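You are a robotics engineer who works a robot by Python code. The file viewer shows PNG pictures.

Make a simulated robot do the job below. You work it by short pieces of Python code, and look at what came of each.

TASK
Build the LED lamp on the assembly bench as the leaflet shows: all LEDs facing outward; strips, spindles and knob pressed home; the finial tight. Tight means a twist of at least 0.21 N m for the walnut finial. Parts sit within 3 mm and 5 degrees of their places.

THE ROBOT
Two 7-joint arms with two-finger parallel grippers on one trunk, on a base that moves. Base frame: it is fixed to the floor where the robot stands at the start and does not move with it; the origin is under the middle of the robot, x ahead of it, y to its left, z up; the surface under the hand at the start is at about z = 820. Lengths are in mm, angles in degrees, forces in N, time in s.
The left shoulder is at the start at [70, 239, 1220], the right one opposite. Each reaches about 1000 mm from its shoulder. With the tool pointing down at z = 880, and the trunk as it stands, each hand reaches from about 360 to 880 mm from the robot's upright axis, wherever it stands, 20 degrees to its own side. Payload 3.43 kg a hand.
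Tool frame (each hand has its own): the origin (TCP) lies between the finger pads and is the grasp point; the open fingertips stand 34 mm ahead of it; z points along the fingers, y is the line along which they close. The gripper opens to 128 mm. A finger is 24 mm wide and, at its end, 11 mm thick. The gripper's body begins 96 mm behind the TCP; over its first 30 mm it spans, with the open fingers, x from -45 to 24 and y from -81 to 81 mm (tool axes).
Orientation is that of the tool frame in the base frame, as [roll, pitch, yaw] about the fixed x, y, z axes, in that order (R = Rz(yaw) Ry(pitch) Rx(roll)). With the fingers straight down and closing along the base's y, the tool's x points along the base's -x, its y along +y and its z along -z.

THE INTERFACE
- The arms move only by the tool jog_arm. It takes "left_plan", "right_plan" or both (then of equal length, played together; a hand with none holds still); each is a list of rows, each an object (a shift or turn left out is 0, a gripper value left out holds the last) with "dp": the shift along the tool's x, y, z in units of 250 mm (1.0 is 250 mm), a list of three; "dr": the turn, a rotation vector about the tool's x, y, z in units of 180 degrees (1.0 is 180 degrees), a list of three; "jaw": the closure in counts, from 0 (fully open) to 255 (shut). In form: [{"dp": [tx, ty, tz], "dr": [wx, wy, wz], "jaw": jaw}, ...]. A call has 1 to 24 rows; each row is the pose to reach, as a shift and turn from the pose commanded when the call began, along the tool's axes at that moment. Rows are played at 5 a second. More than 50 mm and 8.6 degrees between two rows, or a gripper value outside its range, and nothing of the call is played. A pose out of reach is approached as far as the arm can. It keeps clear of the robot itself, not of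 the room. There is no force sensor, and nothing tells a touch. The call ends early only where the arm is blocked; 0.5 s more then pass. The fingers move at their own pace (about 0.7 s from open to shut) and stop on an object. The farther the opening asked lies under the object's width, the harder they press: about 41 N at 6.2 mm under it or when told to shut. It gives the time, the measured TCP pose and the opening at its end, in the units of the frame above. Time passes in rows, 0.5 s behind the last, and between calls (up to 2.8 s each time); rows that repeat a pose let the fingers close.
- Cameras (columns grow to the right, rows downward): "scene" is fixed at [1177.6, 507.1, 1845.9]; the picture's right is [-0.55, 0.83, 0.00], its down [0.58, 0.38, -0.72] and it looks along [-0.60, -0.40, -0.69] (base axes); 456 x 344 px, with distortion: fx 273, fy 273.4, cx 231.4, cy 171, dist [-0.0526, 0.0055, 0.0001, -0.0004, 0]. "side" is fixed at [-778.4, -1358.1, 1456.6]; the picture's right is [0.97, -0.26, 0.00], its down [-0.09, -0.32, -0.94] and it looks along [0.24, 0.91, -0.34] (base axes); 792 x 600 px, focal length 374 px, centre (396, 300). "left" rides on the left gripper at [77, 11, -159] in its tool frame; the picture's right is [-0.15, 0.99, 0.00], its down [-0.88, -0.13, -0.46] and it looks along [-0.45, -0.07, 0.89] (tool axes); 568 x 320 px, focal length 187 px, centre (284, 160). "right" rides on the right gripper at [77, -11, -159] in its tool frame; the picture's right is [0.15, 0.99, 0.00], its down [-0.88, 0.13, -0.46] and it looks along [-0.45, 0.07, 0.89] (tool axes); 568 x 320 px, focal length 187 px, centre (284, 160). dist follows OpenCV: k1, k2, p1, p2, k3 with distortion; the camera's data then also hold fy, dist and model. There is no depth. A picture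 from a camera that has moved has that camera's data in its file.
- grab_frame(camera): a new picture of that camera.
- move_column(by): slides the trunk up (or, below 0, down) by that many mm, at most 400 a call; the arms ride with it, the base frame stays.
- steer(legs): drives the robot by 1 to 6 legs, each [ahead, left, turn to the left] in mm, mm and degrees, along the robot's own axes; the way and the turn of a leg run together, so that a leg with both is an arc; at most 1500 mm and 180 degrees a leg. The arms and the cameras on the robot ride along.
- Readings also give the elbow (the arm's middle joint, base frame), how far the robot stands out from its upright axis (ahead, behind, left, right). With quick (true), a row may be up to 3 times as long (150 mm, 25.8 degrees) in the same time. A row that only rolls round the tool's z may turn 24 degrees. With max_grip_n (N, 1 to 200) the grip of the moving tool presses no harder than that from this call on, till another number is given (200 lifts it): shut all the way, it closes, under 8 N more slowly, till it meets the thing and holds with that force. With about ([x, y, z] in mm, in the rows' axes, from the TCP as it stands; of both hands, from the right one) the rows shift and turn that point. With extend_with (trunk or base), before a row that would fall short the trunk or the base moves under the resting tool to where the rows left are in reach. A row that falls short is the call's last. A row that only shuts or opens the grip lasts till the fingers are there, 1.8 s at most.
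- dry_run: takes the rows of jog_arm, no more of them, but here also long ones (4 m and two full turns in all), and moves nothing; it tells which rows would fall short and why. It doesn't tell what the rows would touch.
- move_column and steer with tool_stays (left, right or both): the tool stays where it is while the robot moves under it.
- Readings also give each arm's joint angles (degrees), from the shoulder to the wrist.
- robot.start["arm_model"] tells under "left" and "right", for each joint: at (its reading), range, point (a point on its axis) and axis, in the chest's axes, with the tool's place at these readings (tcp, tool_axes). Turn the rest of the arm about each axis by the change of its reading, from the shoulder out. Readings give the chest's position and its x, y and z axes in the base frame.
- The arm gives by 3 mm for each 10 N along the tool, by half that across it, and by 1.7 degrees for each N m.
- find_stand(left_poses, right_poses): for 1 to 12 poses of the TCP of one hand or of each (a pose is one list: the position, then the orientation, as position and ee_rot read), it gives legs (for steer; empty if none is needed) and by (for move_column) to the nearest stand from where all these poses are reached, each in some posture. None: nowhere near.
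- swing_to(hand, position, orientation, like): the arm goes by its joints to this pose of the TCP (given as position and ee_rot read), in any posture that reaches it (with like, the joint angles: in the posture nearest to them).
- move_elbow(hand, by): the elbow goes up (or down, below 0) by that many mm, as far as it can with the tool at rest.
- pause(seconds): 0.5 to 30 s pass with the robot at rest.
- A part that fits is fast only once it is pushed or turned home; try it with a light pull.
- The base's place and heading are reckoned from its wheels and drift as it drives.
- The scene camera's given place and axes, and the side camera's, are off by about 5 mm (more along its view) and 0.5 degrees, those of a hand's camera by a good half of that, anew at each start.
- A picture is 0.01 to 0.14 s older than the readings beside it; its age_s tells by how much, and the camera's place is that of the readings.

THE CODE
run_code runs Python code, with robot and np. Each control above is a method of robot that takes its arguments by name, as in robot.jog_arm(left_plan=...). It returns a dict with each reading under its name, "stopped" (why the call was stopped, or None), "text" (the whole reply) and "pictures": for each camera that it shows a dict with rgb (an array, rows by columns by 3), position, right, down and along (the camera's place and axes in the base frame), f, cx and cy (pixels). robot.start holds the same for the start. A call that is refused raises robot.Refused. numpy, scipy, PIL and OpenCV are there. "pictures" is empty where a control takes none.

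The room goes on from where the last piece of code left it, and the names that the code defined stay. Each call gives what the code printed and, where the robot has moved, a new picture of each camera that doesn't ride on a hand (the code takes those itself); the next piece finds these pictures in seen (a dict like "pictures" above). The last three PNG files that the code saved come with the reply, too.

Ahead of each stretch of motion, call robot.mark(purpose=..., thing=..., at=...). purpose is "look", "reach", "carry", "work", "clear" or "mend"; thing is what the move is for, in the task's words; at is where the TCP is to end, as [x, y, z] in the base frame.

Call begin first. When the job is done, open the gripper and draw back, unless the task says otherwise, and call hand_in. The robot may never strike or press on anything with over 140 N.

Request:
begin()

```text
The code runs in /workdir/runs/start0.
time: 0.0
left_position: [490.5, 179.5, 1158.4]
left_ee_rot: [-180.0, -0.1, -180.0]
left_grip_width: 127.8
left_joint angles: [100.3, 40.1, -73.2, 118.2, -71.4, 106.4, -98.0]
left_elbow: [410.6, 490.7, 1290.6]
right_position: [483.1, -199.8, 1092.8]
right_ee_rot: [-179.9, -0.1, 180.0]
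right_grip_width: 127.9
right_joint angles: [85.0, 42.3, -63.8, 124.1, -80.0, 110.9, -97.2]
right_elbow: [408.6, -504.4, 1206.0]
trunk travel left (down, up): [-700.0, 240.0]
robot x, y, heading: [0.6, -0.8, 0.1]
stands out: [536.0, 299.0, 569.0, 587.0]
chest position: [5.0, 0.7, 1220.6]
chest axes: [[1.0, 0.0, -0.004], [0.0, 1.0, 0.0001], [0.004, -0.0001, 1.0]]
at 0 s; pictures: scene, side
```

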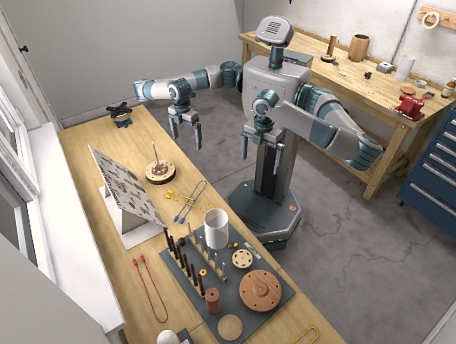

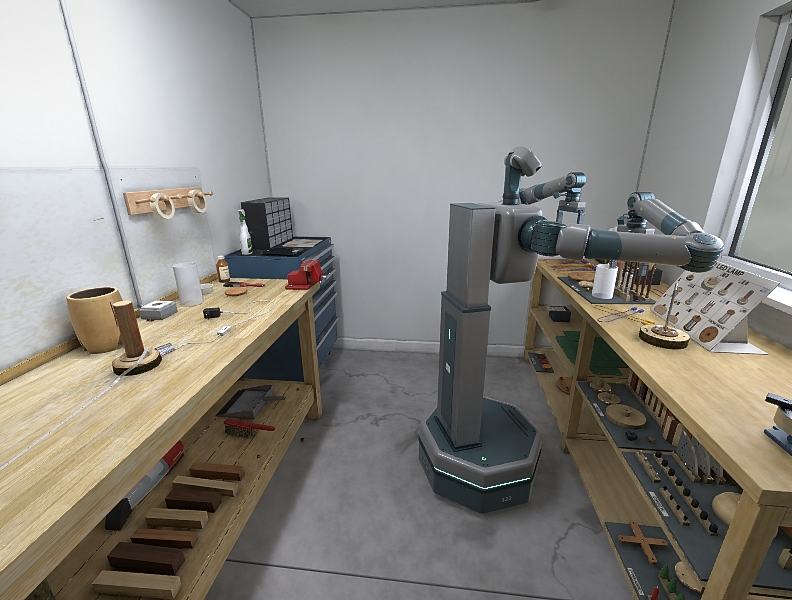

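```python
from PIL import Image
import cv2, os
print(robot.start.keys())
print(robot.start['arm_model'])
def save(p,name,scale=1,crop=None):
    im=p['rgb'] if isinstance(p,dict) else p
    if crop is not None:
        x0,y0,x1,y1=crop; im=im[y0:y1,x0:x1]
    im=cv2.resize(np.asarray(im),None,fx=scale,fy=scale,interpolation=cv2.INTER_CUBIC)
    Image.fromarray(im).save(name)
L=robot.grab_frame(camera='left');R=robot.grab_frame(camera='right')
print(L.keys(), L['text'])
l0=L['pictures']['left'];r0=R['pictures']['right']
print({k:v for k,v in l0.items() if k!='rgb'})
save(l0,'l.png',2.5);save(r0,'r.png',2.5)
s0=robot.start['pictures']['scene'];d0=robot.start['pictures']['side']
save(s0,'s.png',5,(70,120,330,344))
```

```text
dict_keys(['stopped', 'text', 'time', 'left_position', 'left_ee_rot', 'left_grip_width', 'left_joint angles', 'left_elbow', 'right_position', 'right_ee_rot', 'right_grip_width', 'right_joint angles', 'right_elbow', 'trunk travel left (down, up)', 'robot x, y, heading', 'stands out', 'chest position', 'chest axes', 'pictures', 'arm_model'])
{'left': {'at': [100.32, 40.12, -73.17, 118.25, -71.45, 106.42, -98.0], 'range': [[-66.0, 170.0], [-23.0, 147.0], [-147.0, 147.0], [2.0, 144.0], [-164.0, 164.0], [-115.0, 115.0], [-172.0, 172.0]], 'point': [[65.1, 163.4, 0.6], [65.1, 239.5, 0.6], [161.7, 322.4, 18.6], [405.2, 491.7, 73.6], [449.6, 396.6, 114.3], [479.7, 179.2, 179.3], [480.1, 179.2, 124.3]], 'axis': [[0.0, -1.0, 0.0001], [-0.1831, 0.0001, 0.9831], [-0.7518, -0.6444, -0.14], [0.3587, -0.2214, -0.9068], [-0.1317, 0.9497, -0.284], [0.9902, 0.1393, 0.0068], [-0.0069, 0.0004, 1.0]], 'slides': [False, False, False, False, False, False, False], 'tcp': [481.3, 179.1, -56.7], 'tool_axes': [[-1.0, -0.0001, -0.0069], [-0.0001, 1.0, -0.0004], [0.0069, -0.0004,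 -1.0]]}, 'right': {'at': [85.04, 42.26, -63.75, 124.1, -80.02, 110.94, -97.18], 'range': [[-66.0, 170.0], [-23.0, 147.0], [-147.0, 147.0], [2.0, 144.0], [-164.0, 164.0], [-115.0, 115.0], [-172.0, 172.0]], 'point': [[65.1, -163.2, 0.6], [65.1, -239.3, 0.6], [159.9, -325.8, -7.2], [401.9, -505.8, -12.7], [445.8, -412.0, 31.4], [472.0, -199.9, 113.3], [472.4, -199.9, 58.3]], 'axis': [[0.0, -1.0, 0.0001], [-0.0824, -0.0001, -0.9966], [0.7376, -0.6725, -0.0609], [-0.2225, -0.3272, 0.9184], [0.1144, 0.9267, 0.3579], [-0.9921, 0.1252, -0.007], [0.0071, -0.0003, -1.0]], 'slides': [False, False, False, False, False, False, False], 'tcp': [473.7, -199.9, -122.7], 'tool_axes': [[-1.0, 0.0003, -0.0071], [0.0003, 1.0, -0.0003], [0.0071, -0.0003, -1.0]]}}
dict_keys(['stopped', 'text', 'taken', 'pictures']) taken
{'position': array([ 414.6,  190.1, 1318.7]), 'right': array([ 1.446e-01,  9.895e-01, -4.000e-04]), 'down': array([ 0.8808, -0.1284,  0.4559]), 'along': array([ 0.451 , -0.0663, -0.89  ]), 'f': 187.1, 'cx': 284.0, 'cy': 160.0, 'age_s': 0.127}
at 0 s; pictures: l.png, r.png, s.png
```

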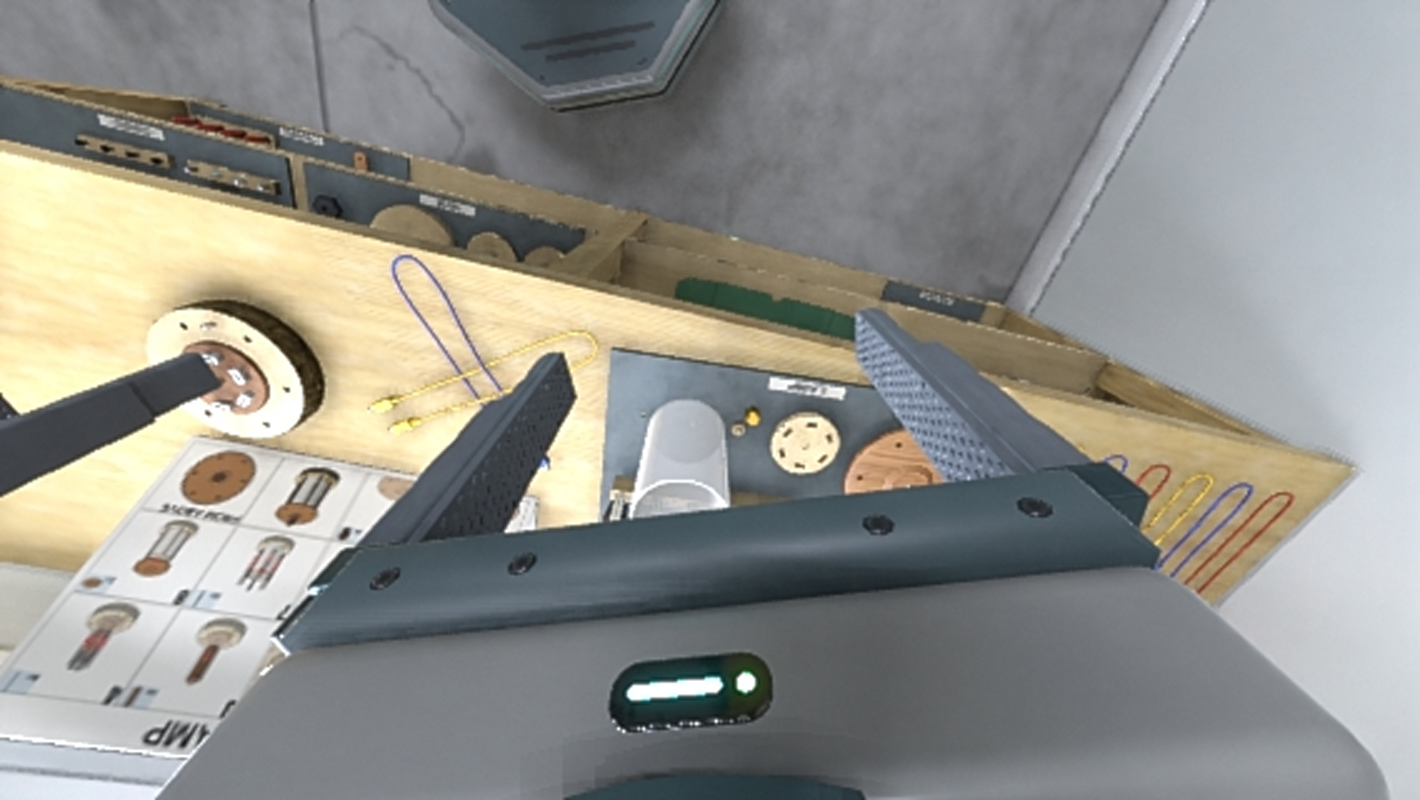

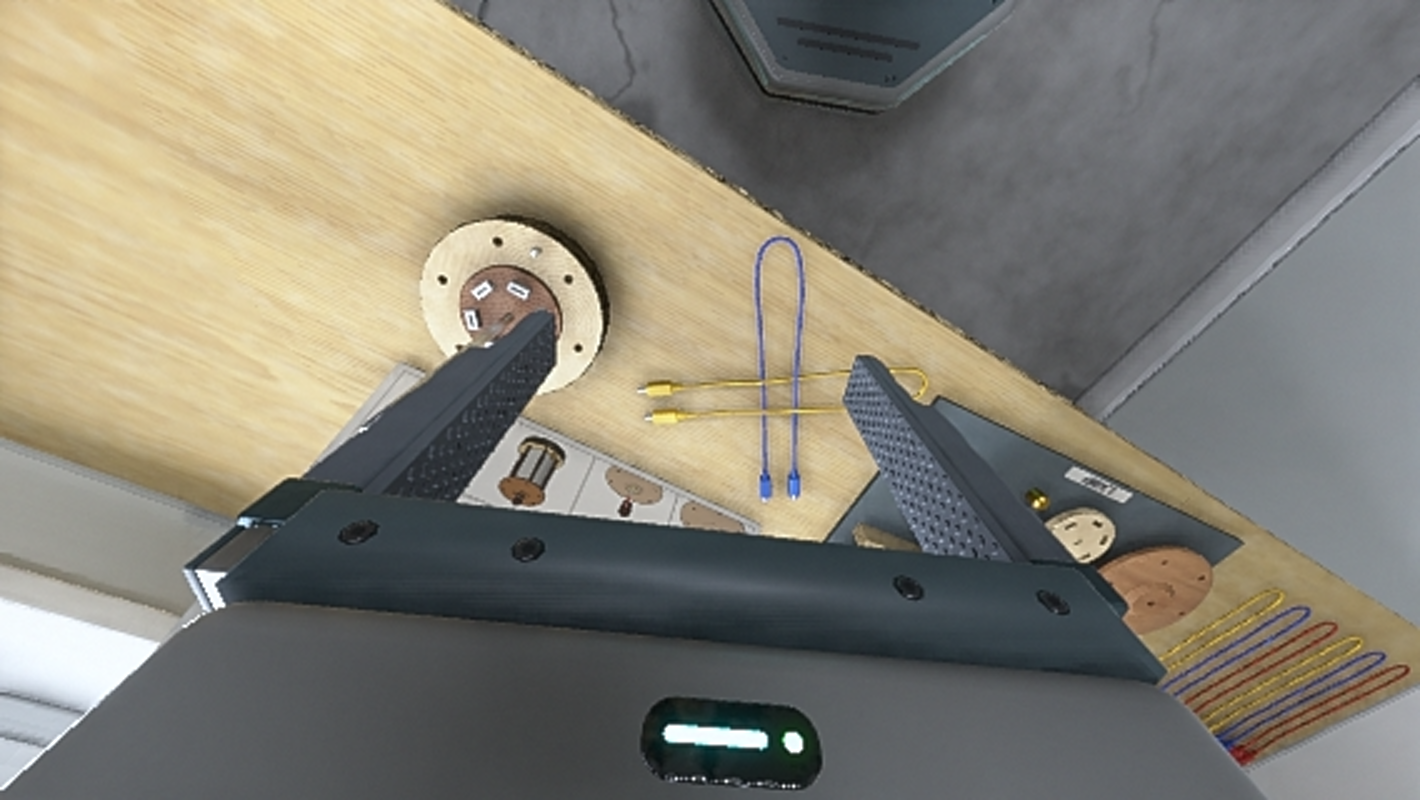

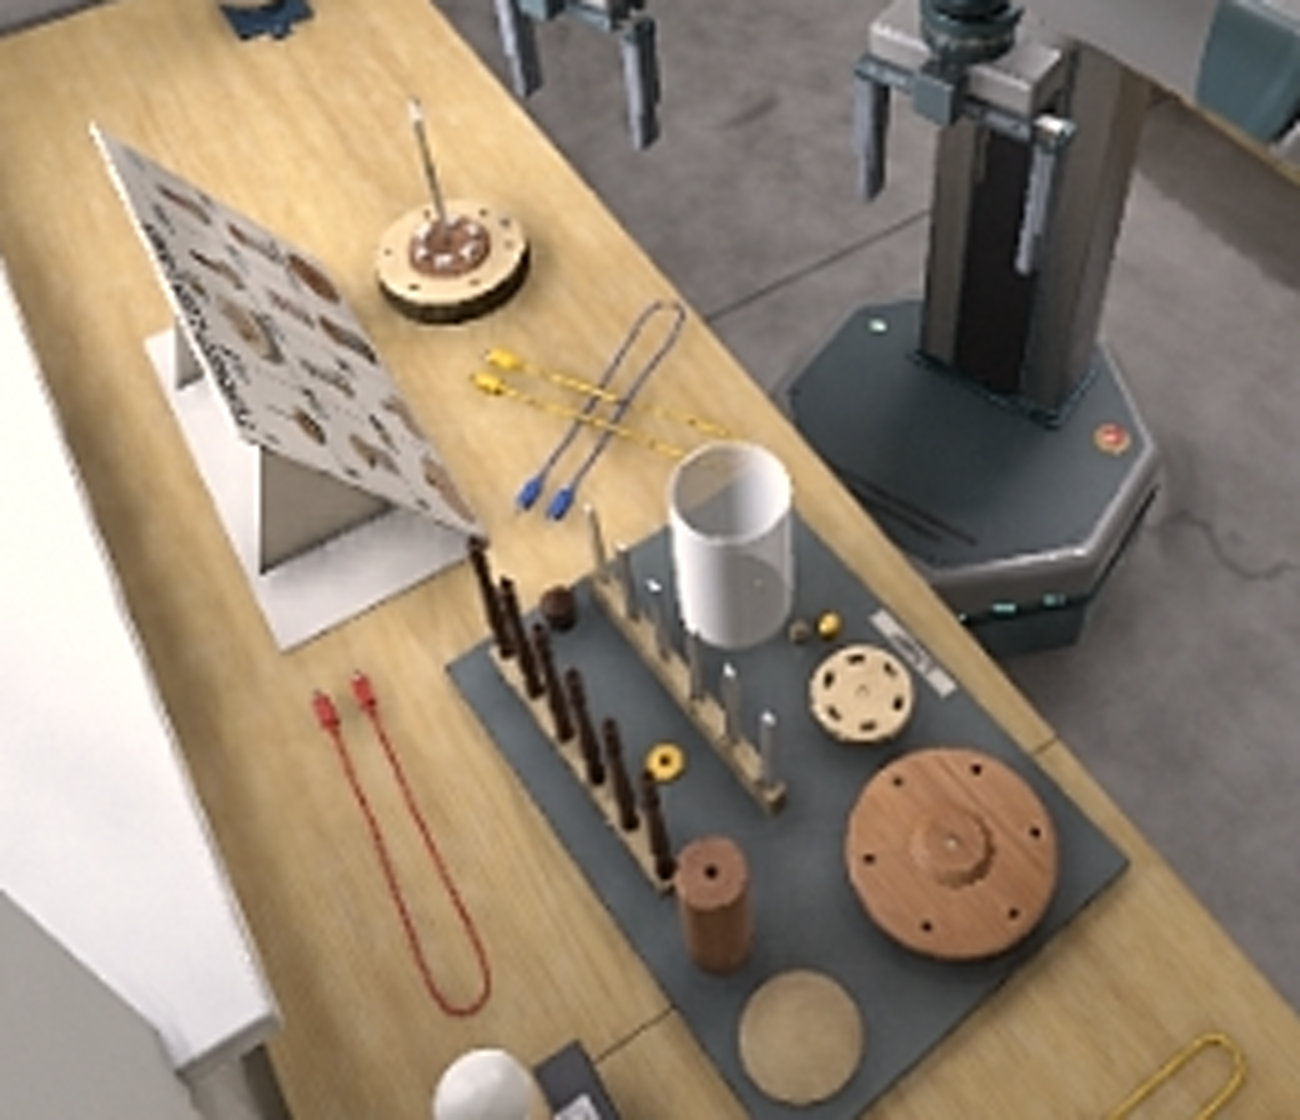

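```python
save(d0,'d.png',6,(560,220,792,380))
save(l0['rgb'][::-1,::-1],'l.png',6,(400,10,568,160))
print({k:v for k,v in s0.items() if k!='rgb'})
print({k:v for k,v in d0.items() if k!='rgb'})
```

```text
{'position': array([1177.6,  507.1, 1845.9]), 'right': array([-0.5533,  0.833 ,  0.    ]), 'down': array([ 0.5754,  0.3822, -0.7231]), 'along': array([-0.6023, -0.4001, -0.6908]), 'f': 273.0, 'cx': 231.4, 'cy': 171.0, 'fy': 273.4, 'dist': array([-0.0526,  0.0055,  0.0001, -0.0004,  0.    ]), 'model': 'radial', 'age_s': 0.116}
{'position': array([ -778.4, -1358.1,  1456.6]), 'right': array([ 0.9659, -0.2588,  0.    ]), 'down': array([-0.087 , -0.3246, -0.9418]), 'along': array([ 0.2438,  0.9097, -0.3361]), 'f': 374.1, 'cx': 396.0, 'cy': 300.0, 'age_s': 0.121}
at 0 s; pictures: d.png, l.png
```

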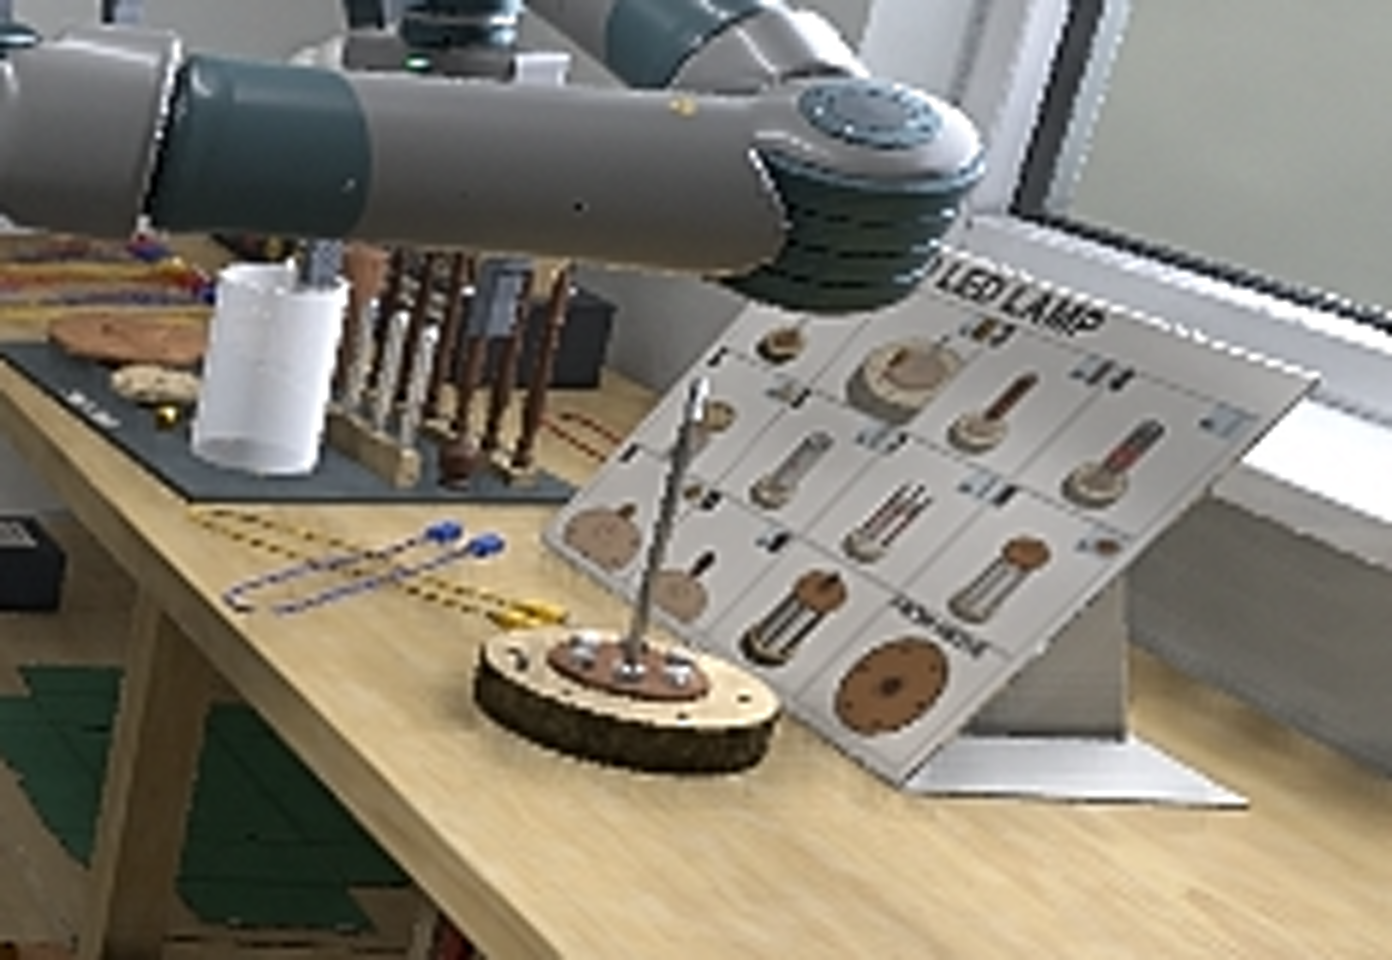

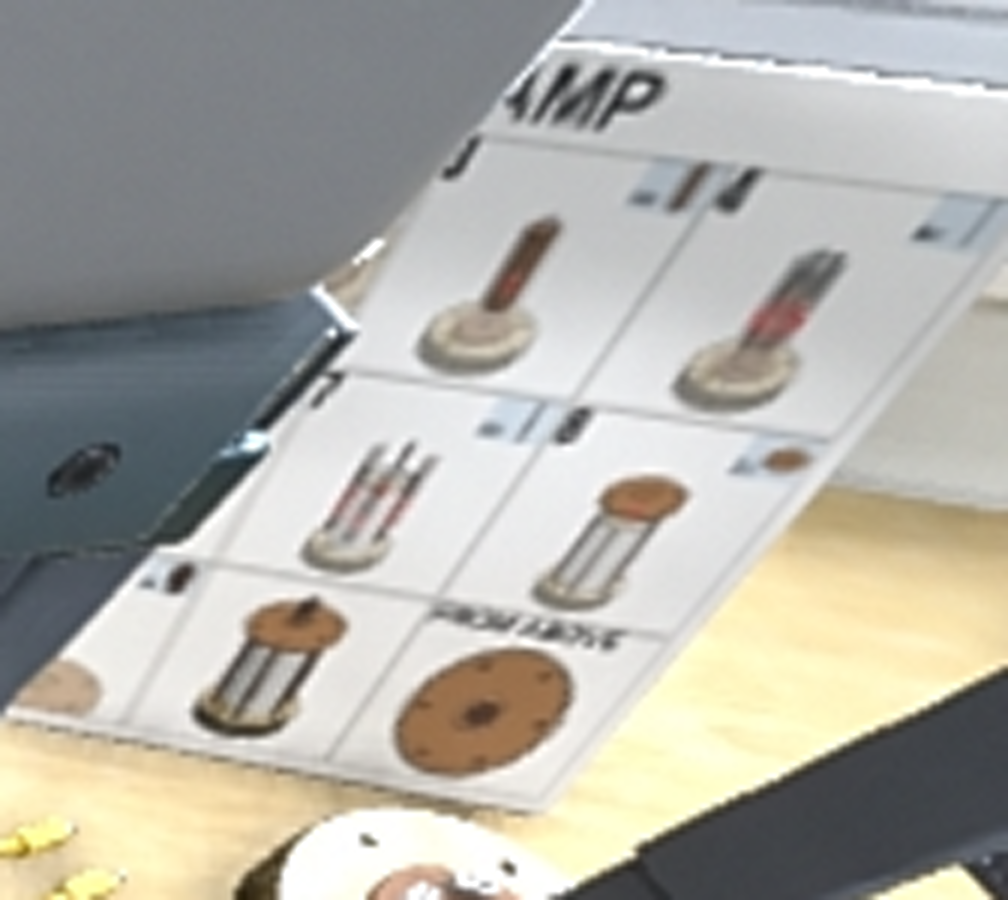

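```python
from scipy.spatial.transform import Rotation as Rot
from scipy.optimize import least_squares
np.set_printoptions(precision=1,suppress=True,linewidth=160)
def A(x): return np.array(x,float)
def ray(p,u,v):
    x=(u-p['cx'])/p['f']; y=(v-p['cy'])/p.get('fy',p['f'])
    if 'dist' in p:
        K=np.array([[p['f'],0,p['cx']],[0,p.get('fy',p['f']),p['cy']],[0,0,1]])
        x,y=cv2.undistortPoints(np.array([[[u,v]]],float),K,A(p['dist']))[0,0]
    d=A(p['along'])+x*A(p['right'])+y*A(p['down'])
    return A(p['position']),d/np.linalg.norm(d)
def onz(p,u,v,z):
    o,d=ray(p,u,v); return o+d*(z-o[2])/d[2]
def proj(p,X):
    X=np.atleast_2d(A(X))-A(p['position'])
    z=X@A(p['along']); x=X@A(p['right'])/z; y=X@A(p['down'])/z
    if 'dist' in p:
        k1,k2,p1,p2,k3=p['dist']; r2=x*x+y*y; s=1+k1*r2+k2*r2*r2+k3*r2**3
        x,y=x*s+2*p1*x*y+p2*(r2+2*x*x), y*s+p1*(r2+2*y*y)+2*p2*x*y
    return np.stack([p['cx']+p['f']*x,p['cy']+p.get('fy',p['f'])*y],-1)
def tri(obs):
    M=np.zeros((3,3));b=np.zeros(3);rs=[]
    for p,u,v in obs:
        o,d=ray(p,u,v);P=np.eye(3)-np.outer(d,d);M+=P;b+=P@o;rs.append((o,P))
    X=np.linalg.solve(M,b)
    return X,[round(float(np.linalg.norm(P@(X-o))),1) for o,P in rs]
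def S(x,y): return (s0,70+(x+.5)/5-.5,120+(y+.5)/5-.5)
def D(x,y): return (d0,560+(x+.5)/6-.5,220+(y+.5)/6-.5)
def Lz(x,y): return (l0,(x+.5)/2.5-.5,(y+.5)/2.5-.5)
def Rz_(x,y): return (r0,(x+.5)/2.5-.5,(y+.5)/2.5-.5)
print('rod top',tri([S(414,101),D(701,380)]))
print('leaf top right',tri([S(93,123),D(1318,373)]))
print('leaf bot left',tri([S(487,533),D(543,535)]))
print('leaf bot right',tri([Lz(196,437),D(905,785)]))
print('leaf top left',onz(*S(245,441),1030))
print('yellow plug',tri([S(500,358),D(515,618),Lz(381,406),Rz_(657,389)]))
print('blue plug',tri([S(530,493),D(484,546),Rz_(766,486)]))
print('brass',tri([S(828,625),D(168,416),Lz(752,415),Rz_(1036,498)]))
for n,xy in dict(base=(450,245),finial=(558,607),washer=(665,762),core=(718,945),spacer=(862,693),top=(952,852),coaster=(800,1036),diff=(735,610),nut=(798,630),rack1a=(600,590),rack1b=(775,800),rack2a=(500,655),rack2b=(665,880)).items():
    print(n,onz(*S(*xy),830))
```

```text
rod top (array([ 524.6, -377.4, 1063.2]), [1.0, 1.0])
leaf top right (array([ 738.6, -550. , 1102.1]), [1.6, 1.6])
leaf bot left (array([ 754.6, -115.9,  844.4]), [1.5, 1.5])
leaf bot right (array([ 624.7, -483.2,  829.7]), [4.6, 4.6])
leaf top left [ 874.3 -212.2 1030. ]
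yellow plug (array([ 603.9, -233.5,  844.7]), [12.4, 3.6, 11.6, 0.7])
blue plug (array([ 702.4, -111.2,  843.1]), [2.8, 4.8, 4.6])
brass (array([674.1, 190. , 851.4]), [6.2, 4.1, 9.4, 6.0])
base [ 492.8 -418.   830. ]
finial [769.8 -20.8 830. ]
washer [829.1 140.6 830. ]
core [917.3 256.5 830. ]
spacer [693.8 237.4 830. ]
top [766.9 362.4 830. ]
coaster [934.9 338.7 830. ]
diff [688.2 106.4 830. ]
nut [674.4 161.8 830. ]
rack1a [736.8  -1.8 830. ]
rack1b [806.6 229.5 830. ]
rack2a [831.5 -30.7 830. ]
rack2b [901.7 196.9 830. ]
at 0 s; pictures: none, as the robot has not moved
```

```python
for z in (820,835):
    e=[onz(*Lz(0,143),z),onz(*Lz(620,290),z),onz(*Lz(1355,467),z),onz(*Rz_(445,0),z),onz(*Rz_(1080,405),z),onz(*S(430,0),z),onz(*S(1300,1020),z)]
    print(np.array(e))
    e=np.array(e)[:5]
    k=np.polyfit(e[:,1],e[:,0],1);print(k,np.degrees(np.arctan(k[0])),k[1]*np.cos(np.arctan(k[0])))
print('robot base front',onz(*Lz(555,110),100),onz(*Lz(665,97),100),onz(*Rz_(770,97),100),onz(*Rz_(880,110),100))
save(d0,'d.png',3,(400,330,792,600))
save(r0,'r.png',8,(150,70,260,170))
save(l0,'l.png',8,(235,130,400,215))
```

```text
[[ 303.5 -465.3  820. ]
 [ 521.7   76.2  820. ]
 [ 882.5  962.   820. ]
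 [ 329.6 -415.   820. ]
 [ 571.4  202.   820. ]
 [ 147.  -798.2  820. ]
 [ 734.   623.5  820. ]]
[  0.4 492.7] 21.964529384813822 456.9574690759068
[[ 306.9 -445.6  835. ]
 [ 518.5   79.6  835. ]
 [ 868.4  938.7  835. ]
 [ 332.2 -407.9  835. ]
 [ 565.6  187.6  835. ]
 [ 162.  -779.1  835. ]
 [ 740.5  621.8  835. ]]
[  0.4 490. ] 21.900707045405728 454.6087267374739
robot base front [ 264.3 -138.1  100. ] [275.8 108.2 100. ] [ 268.5 -105.9  100. ] [257.5 127.  100. ]
at 0 s; pictures: d.png, r.png, l.png
```

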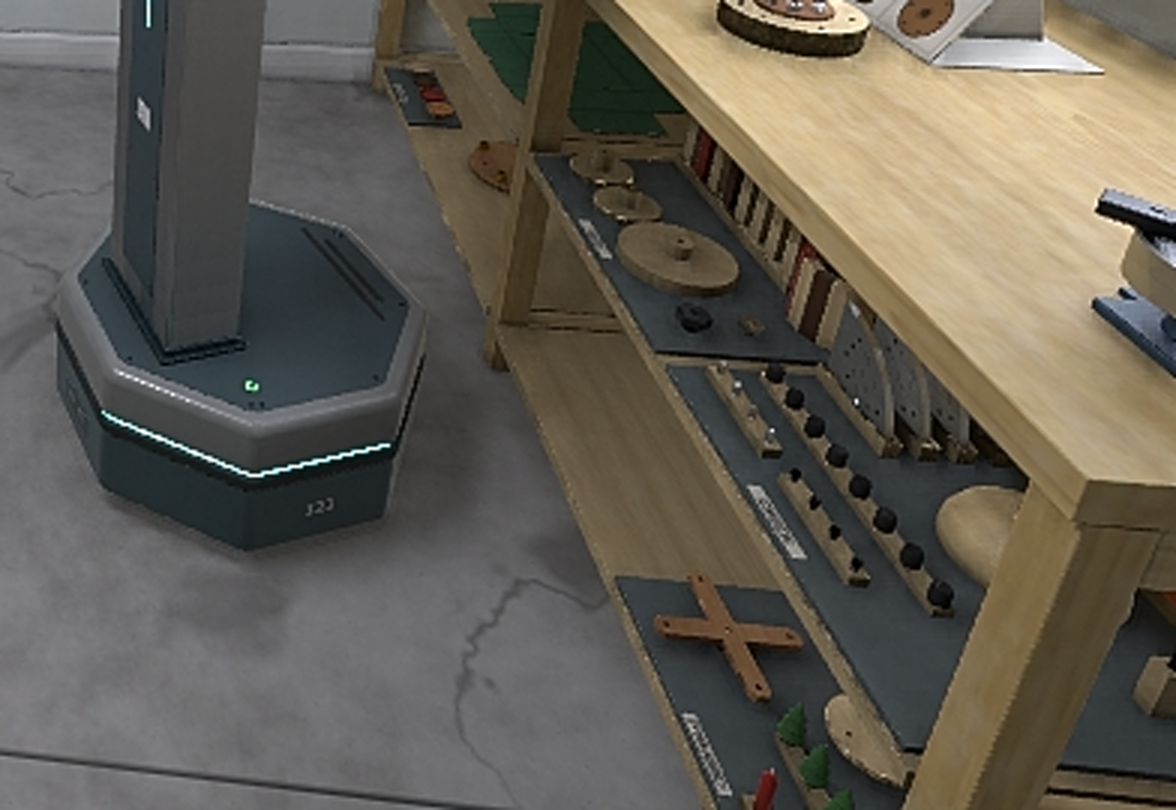

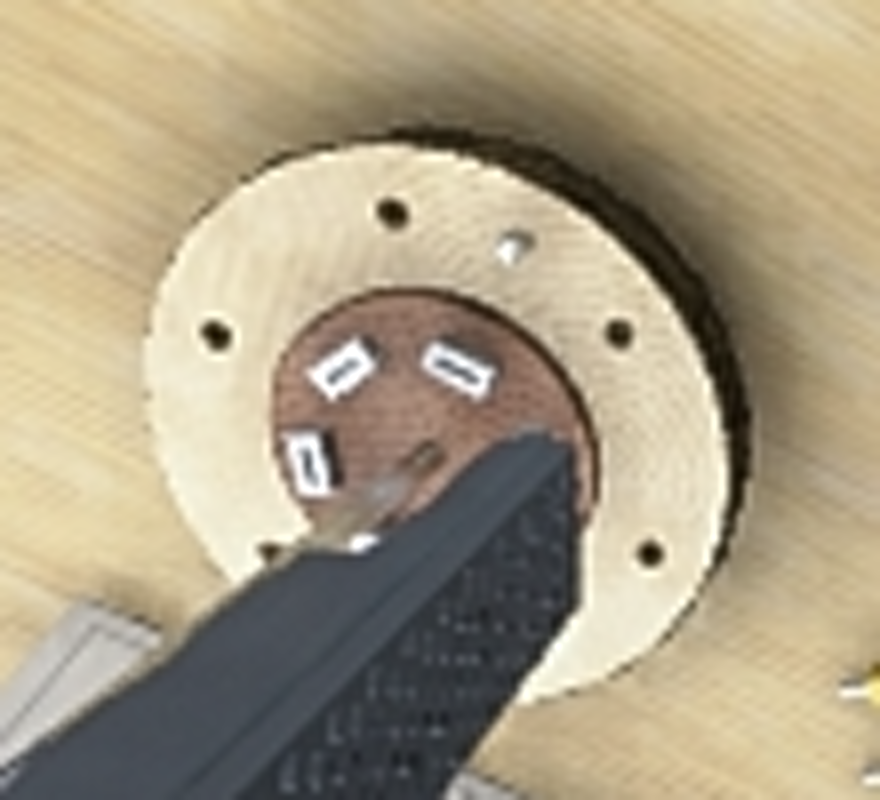

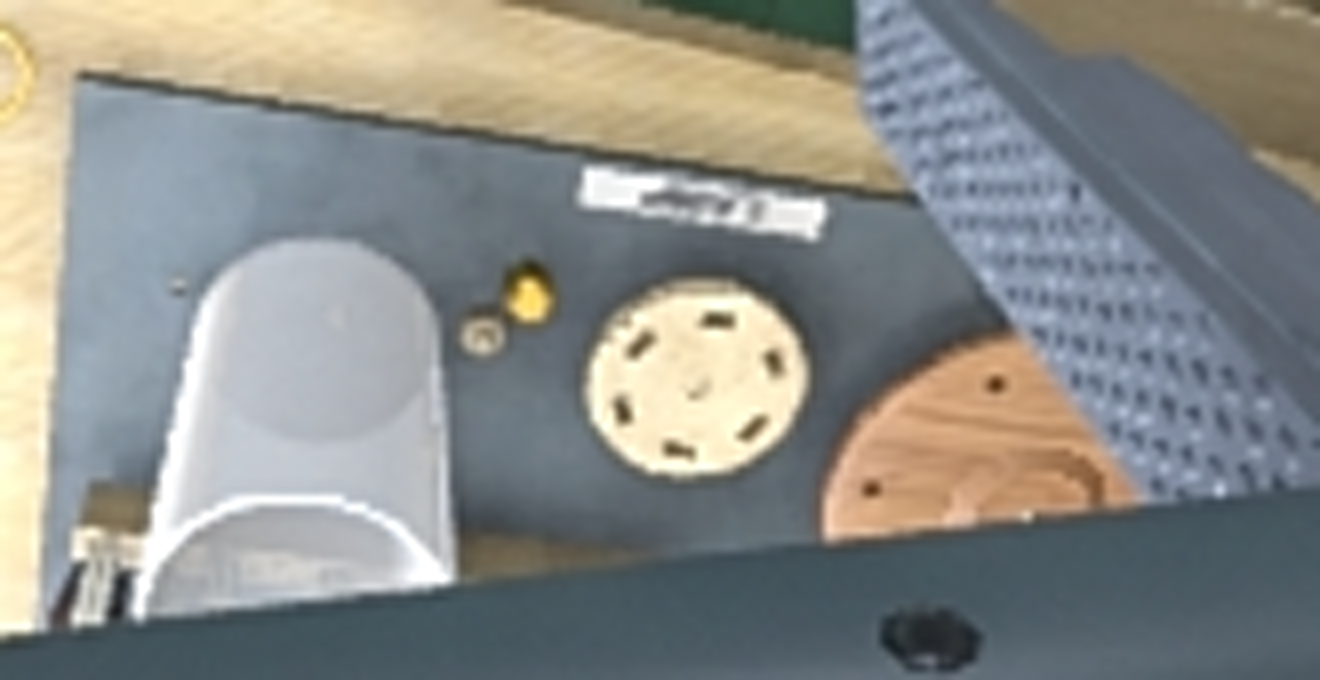

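```python
AM=robot.start['arm_model']
def fk(h,q,full=False):
    m=AM[h]; R=np.eye(3); t=np.zeros(3); pts=[];axs=[]
    for i in range(7):
        a=A(m['axis'][i]);a/=np.linalg.norm(a);p=A(m['point'][i])
        pts.append(R@p+t);axs.append(R@a)
        Ri=Rot.from_rotvec(a*np.radians(q[i]-m['at'][i])).as_matrix()
        t=R@(p-Ri@p)+t;R=R@Ri
    P=R@A(m['tcp'])+t; RR=R@A(m['tool_axes']).T
    return (P,RR,np.array(pts),np.array(axs)) if full else (P,RR)
def down(yaw):
    # fingers down; yaw=0: closing along base y, camera on the -x side
    return Rot.from_euler('z',yaw,degrees=True).as_matrix()@np.diag([-1.,1,-1])
def ikpos(h,P,q0=None):
    # wrist-only check with fingers down; returns best joint margin
    m=AM[h];rg=A(m['range']);q0=A(m['at']) if q0 is None else q0
    def f(q):
        p,R=fk(h,list(q)+[0]); mar=np.minimum(q-rg[:6,0],rg[:6,1]-q)
        return np.r_[(p-P),(R[:,2]-[0,0,-1])*300,np.maximum(0,25-mar)*0.05,(q-q0[:6])*0.002]
    r=least_squares(f,q0[:6],bounds=(rg[:6,0],rg[:6,1]),max_nfev=60)
    q=r.x;return np.linalg.norm(r.fun[:6]),np.minimum(q-rg[:6,0],rg[:6,1]-q).min(),q
mv=A([.927,-.375]);tv=A([.375,.927])
targets=[(510,-385,880),(510,-385,1030),(510,-385,1220),(917,256,950),(917,256,1100),(767,362,860),(674,190,850),(740,0,950),(740,0,1150),(831,-30,1000),(900,197,1150)]
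for (m_,t_,hd,dz) in [(120,50,-45,100),(120,0,-45,100),(120,80,-55,100),(120,0,-35,100),(120,50,-45,50)]:
    o=m_*mv+t_*tv;Rb=Rot.from_euler('z',hd,degrees=True).as_matrix()
    out=[]
    for T in targets:
        e,mar,q=ikpos('left',Rb.T@(A(T)-[o[0],o[1],1220+dz])-[5,0,0]);out.append((round(e),round(mar),round(q[3])))
    print(m_,t_,hd,dz,o,out)
    print('   right',[np.round(ikpos('right',Rb.T@(A(T)-[o[0],o[1],1220+dz]))[:2]) for T in [(510,-385,880),(400,-500,950)]])
```

```text
120 50 -45 100 [130.    1.4] [(0, 33, 95), (0, 25, 103), (0, 25, 100), (0, 47, 88), (0, 25, 92), (0, 36, 103), (0, 17, 127), (0, 21, 123), (0, 18, 126), (0, 33, 107), (0, 22, 97)]
   right [array([ 0., 26.]), array([ 0., 25.])]
120 0 -45 100 [111.2 -45. ] [(0, 33, 103), (0, 25, 110), (0, 25, 107), (0, 46, 81), (0, 25, 84), (0, 27, 95), (0, 21, 123), (0, 22, 122), (0, 19, 125), (0, 35, 106), (0, 24, 91)]
   right [array([ 0., 26.]), array([ 0., 25.])]
120 80 -55 100 [141.2  29.2] [(0, 34, 99), (0, 25, 107), (0, 25, 104), (0, 39, 94), (0, 25, 97), (0, 25, 106), (0, 13, 131), (0, 16, 128), (0, 13, 131), (0, 31, 113), (0, 25, 103)]
   right [array([ 0., 27.]), array([ 0., 25.])]
120 0 -35 100 [111.2 -45. ] [(0, 33, 94), (0, 25, 102), (0, 25, 99), (0, 43, 77), (0, 25, 81), (0, 35, 95), (0, 23, 121), (0, 28, 116), (0, 25, 119), (0, 31, 99), (0, 23, 87)]
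   right [array([ 0., 25.]), array([ 0., 25.])]
120 50 -45 50 [130.    1.4] [(0, 30, 99), (0, 25, 103), (0, 25, 96), (0, 39, 90), (0, 24, 91), (0, 33, 107), (0, 12, 132), (0, 19, 125), (0, 20, 124), (0, 27, 108), (0, 20, 95)]
   right [array([ 0., 25.]), array([ 0., 25.])]
at 0 s; pictures: none, as the robot has not moved
```

```python
robot.mark(purpose='reach',thing='LED lamp parts on the assembly bench',at=[570,-160,1258])
r=robot.move_column(by=100);print(r['text'])
r=robot.steer(legs=[[75,0,-35]]);print(r['text'])
last=r
def grab(c):
    p=robot.grab_frame(camera=c)['pictures'][c]
    return p
l1=grab('left');r1=grab('right')
save(l1,'l.png',2.5);save(r1,'r.png',2.5)
```

```text
time: 1.9
left_position: [491.9, 178.9, 1257.2]
left_ee_rot: [-180.0, -0.1, -180.0]
left_grip_width: 127.8
left_joint angles: [99.8, 40.1, -73.0, 118.4, -71.8, 106.5, -97.9]
left_elbow: [406.6, 492.9, 1390.3]
right_position: [483.0, -200.7, 1192.5]
right_ee_rot: [-179.9, -0.2, 180.0]
right_grip_width: 127.9
right_joint angles: [84.5, 42.2, -63.6, 124.2, -80.4, 111.0, -97.2]
right_elbow: [409.3, -505.1, 1302.9]
trunk travel left (down, up): [-800.0, 140.0]
robot x, y, heading: [0.6, -0.8, 0.1]
stands out: [537.0, 299.0, 569.0, 587.0]
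chest position: [4.8, 0.2, 1322.2]
chest axes: [[1.0, 0.0, -0.0042], [0.0, 1.0, 0.0001], [0.0042, -0.0001, 1.0]]
time: 4.4
left_position: [576.9, -160.9, 1258.8]
left_ee_rot: [179.9, -0.2, 145.0]
left_grip_width: 127.8
left_joint angles: [99.8, 40.1, -72.9, 118.4, -71.7, 106.5, -97.9]
left_elbow: [691.0, 139.6, 1394.5]
right_position: [350.3, -464.3, 1192.7]
right_ee_rot: [-179.9, 0.0, 144.8]
right_grip_width: 127.9
right_joint angles: [84.6, 42.2, -63.6, 124.2, -80.3, 111.0, -97.2]
right_elbow: [111.2, -671.8, 1307.8]
trunk travel left (down, up): [-803.0, 137.0]
robot x, y, heading: [70.1, -21.1, -35.3]
stands out: [537.0, 299.0, 569.0, 587.0]
chest position: [77.2, -27.1, 1322.7]
chest axes: [[0.8165, -0.5774, -0.0044], [0.5774, 0.8165, 0.0003], [0.0034, -0.0028, 1.0]]
at 4 s; pictures: scene, side, l.png, r.png
```

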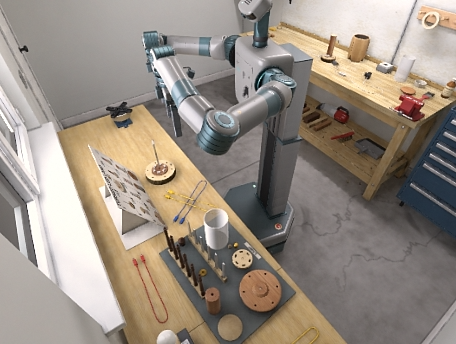

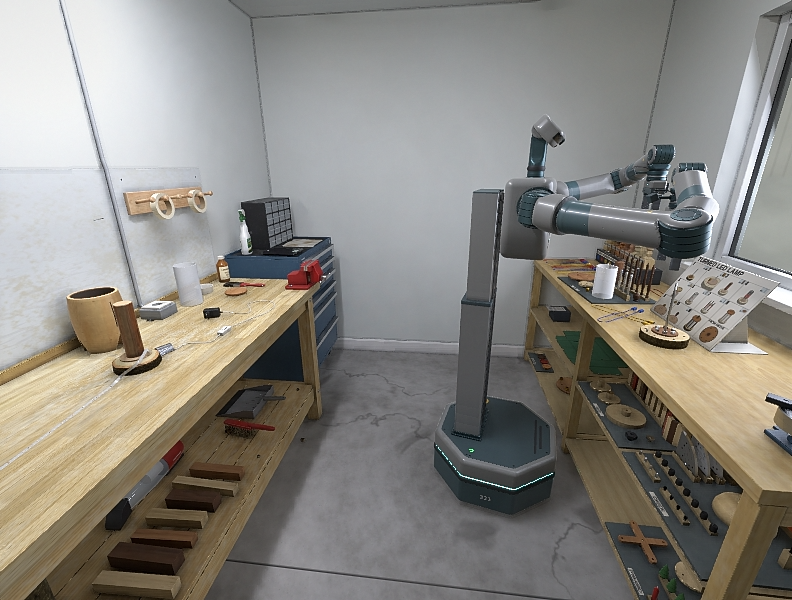

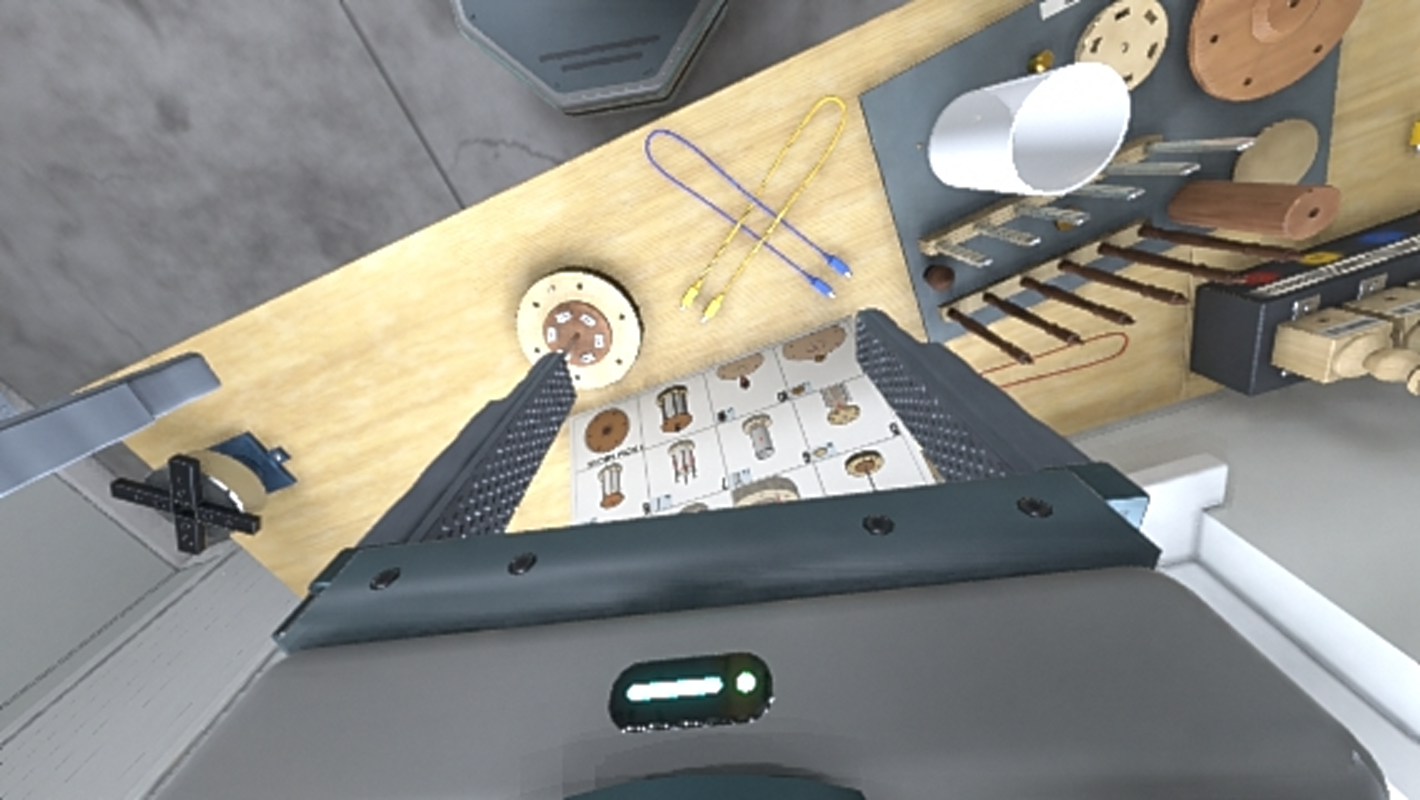

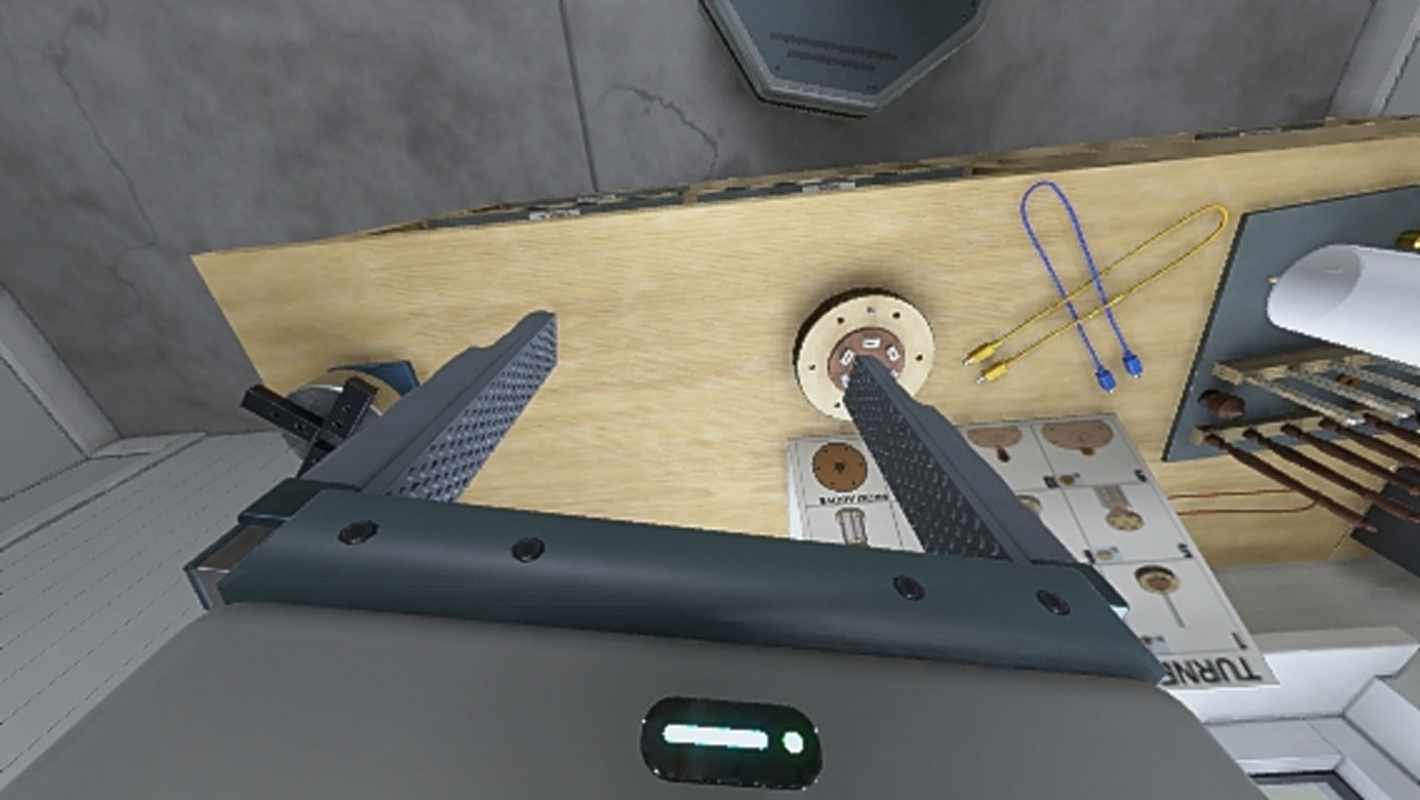

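```python
def RR(e): return Rot.from_euler('xyz',e,degrees=True).as_matrix()
def meas(h,r=None):
    r=last if r is None else r
    return A(r[h+'_position']),RR(r[h+'_ee_rot'])
cmd={h:meas(h) for h in('left','right')}
jawc={'left':0,'right':0}
def rv(R): return Rot.from_matrix(R).as_rotvec()
def slerp(Ra,Rb,s): return Ra@Rot.from_rotvec(rv(Ra.T@Rb)*s).as_matrix()
def jaw_of(w): return float(np.clip((128-w)/128*255,0,255))
def dense(h,wps,blend=40):
    # wps: dicts p,R,w(opening),v(mm per row),b(blend radius)
    P=[cmd[h][0]];Rs=[cmd[h][1]];J=[jawc[h]];V=[None];B=[0]
    for w in wps:
        P.append(A(w.get('p',P[-1])));Rs.append(w.get('R',Rs[-1]));J.append(jaw_of(w['w']) if 'w' in w else J[-1]);V.append(w.get('v',46));B.append(w.get('b',blend))
    n=len(P)-1
    Ls=[max(np.linalg.norm(P[i+1]-P[i]),np.degrees(np.linalg.norm(rv(Rs[i].T@Rs[i+1])))*2,1e-3) for i in range(n)]
    def at(i,s): return P[i]+(P[i+1]-P[i])*s,slerp(Rs[i],Rs[i+1],s),J[i]+(J[i+1]-J[i])*s,V[i+1]
    out=[]
    for i in range(n):
        s0_=0 if i==0 else min(.5,B[i]/Ls[i]); s1=1 if i==n-1 else 1-min(.5,B[i+1]/Ls[i])
        for s in np.linspace(s0_,s1,40): out.append(at(i,s))
        if i<n-1:
            a=at(i,s1);b=at(i,1);c=at(i+1,min(.5,B[i+1]/Ls[i+1]))
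            for s in np.linspace(0,1,22)[1:-1]:
                out.append(((1-s)**2*a[0]+2*s*(1-s)*b[0]+s*s*c[0],slerp(slerp(a[1],b[1],s),slerp(b[1],c[1],s),s),(1-s)**2*a[2]+2*s*(1-s)*b[2]+s*s*c[2],a[3]*(1-s)+c[3]*s))
    T=[0]
    for a,b in zip(out,out[1:]):
        T.append(T[-1]+max(np.linalg.norm(b[0]-a[0])/b[3],np.degrees(np.linalg.norm(rv(a[1].T@b[1])))/8.2,1e-6))
    return out,A(T)
def sample(out,T,N):
    # speed ramps over the first and the last row
    w=np.ones(N)
    if N>=4: w[0]=.6;w[-1]=.4
    ts=np.cumsum(w)/w.sum()*T[-1];res=[]
    for t in ts:
        i=min(max(np.searchsorted(T,t),1),len(T)-1);s=np.clip((t-T[i-1])/(T[i]-T[i-1]),0,1);a,b=out[i-1],out[i]
        res.append((a[0]+(b[0]-a[0])*s,slerp(a[1],b[1],s),a[2]+(b[2]-a[2])*s))
    return res
def rows_of(h,poses):
    p0,R0=cmd[h]
    return [dict(dp=list(map(float,R0.T@(p-p0)/250)),dr=list(map(float,rv(R0.T@R)/np.pi)),jaw=int(round(j))) for p,R,j in poses]
def status(hs=('left','right')):
    for h in hs:
        p,R=meas(h);print(h,p,A(last[h+'_ee_rot']),'w',last[h+'_grip_width'],'err',p-cmd[h][0],np.degrees(rv(R@cmd[h][1].T)),'q',A(last[h+'_joint angles']),'elb',A(last[h+'_elbow']))
def play(ps,**kw):
    global last
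    N=len(next(iter(ps.values())));k=int(np.ceil(N/24));cuts=np.linspace(0,N,k+1).round().astype(int)
    for a,b in zip(cuts,cuts[1:]):
        last=robot.jog_arm(**{h+'_plan':rows_of(h,p[a:b]) for h,p in ps.items()},**kw)
        for h,p in ps.items(): cmd[h]=p[b-1][:2];jawc[h]=p[b-1][2]
        if last['stopped']:
            print('STOPPED',last['stopped']);print(last['text']);status(ps.keys());raise RuntimeError('stopped')
    status(ps.keys());return last
def plan(left=None,right=None):
    ds={h:dense(h,w) for h,w in(('left',left),('right',right)) if w}
    t=max(T[-1] for o,T in ds.values());N=int(np.ceil(t-1e-3));N=max(1,N+1 if N>=3 else N)
    return {h:sample(o,T,N) for h,(o,T) in ds.items()}
def dry(left=None,right=None):
    ps=plan(left,right);N=len(next(iter(ps.values())));idx=np.unique(np.linspace(0,N-1,min(N,24)).round().astype(int))
    r=robot.dry_run(**{h+'_plan':rows_of(h,[p[i] for i in idx]) for h,p in ps.items()});print(N,'rows;',r['text'])
def go(left=None,right=None,**kw): return play(plan(left,right),**kw)
M3=A([.927,-.375,0]);T3=A([.375,.927,0]);Z3=A([0,0,1.])
def mt(m,t,z): return m*M3+t*T3+z*Z3
def tilt(yaw,pitch): # fingers pitched forward from straight down
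    return Rot.from_euler('z',yaw,degrees=True).as_matrix()@Rot.from_euler('y',-pitch,degrees=True).as_matrix()@np.diag([-1.,1,-1])
Rl=tilt(-22,49);pl=mt(572,-5,1090)-Rl@A([77,11,-159]);print(pl)
w=[dict(p=pl,R=Rl)]
dry(left=w)
robot.mark(purpose='look',thing='leaflet',at=list(pl))
go(left=w);print(last['text'],last['pictures'].keys())
l2=grab('left');save(l2['rgb'][::-1,::-1],'l.png',4.5,(120,90,450,320))
```

```text
[ 682.3 -293.2 1043.8]
8 rows; every row is in reach
left [ 679.2 -293.  1044.6] [-179.5   49.2  157.9] w 127.8 err [-3.1  0.2  0.8] [-0.4 -0.1 -0.5] q [  82.8   29.7 -100.8  120.3 -150.2   95.2  -72.9] elb [ 688.3   60.5 1263.2]
time: 7.3
left_position: [679.2, -293.0, 1044.6]
left_ee_rot: [-179.5, 49.2, 157.9]
left_grip_width: 127.8
left_joint angles: [82.8, 29.7, -100.8, 120.3, -150.2, 95.2, -72.9]
left_elbow: [688.3, 60.5, 1263.2]
right_position: [349.9, -464.1, 1193.0]
right_ee_rot: [-179.9, 0.0, 144.8]
right_grip_width: 127.9
right_joint angles: [85.2, 42.1, -63.3, 124.0, -79.6, 111.3, -97.0]
right_elbow: [113.1, -671.7, 1304.6]
left joints allow a turn about the tool's z of: [130.0, -270.0]
trunk travel left (down, up): [-803.0, 137.0]
robot x, y, heading: [70.1, -21.0, -35.3]
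stands out: [701.0, 299.0, 495.0, 587.0]
chest position: [76.4, -26.6, 1316.8]
chest axes: [[0.8166, -0.5772, -0.0042], [0.5772, 0.8166, 0.0004], [0.0032, -0.0027, 1.0]] dict_keys([])
at 7 s; pictures: scene, side, l.png
```

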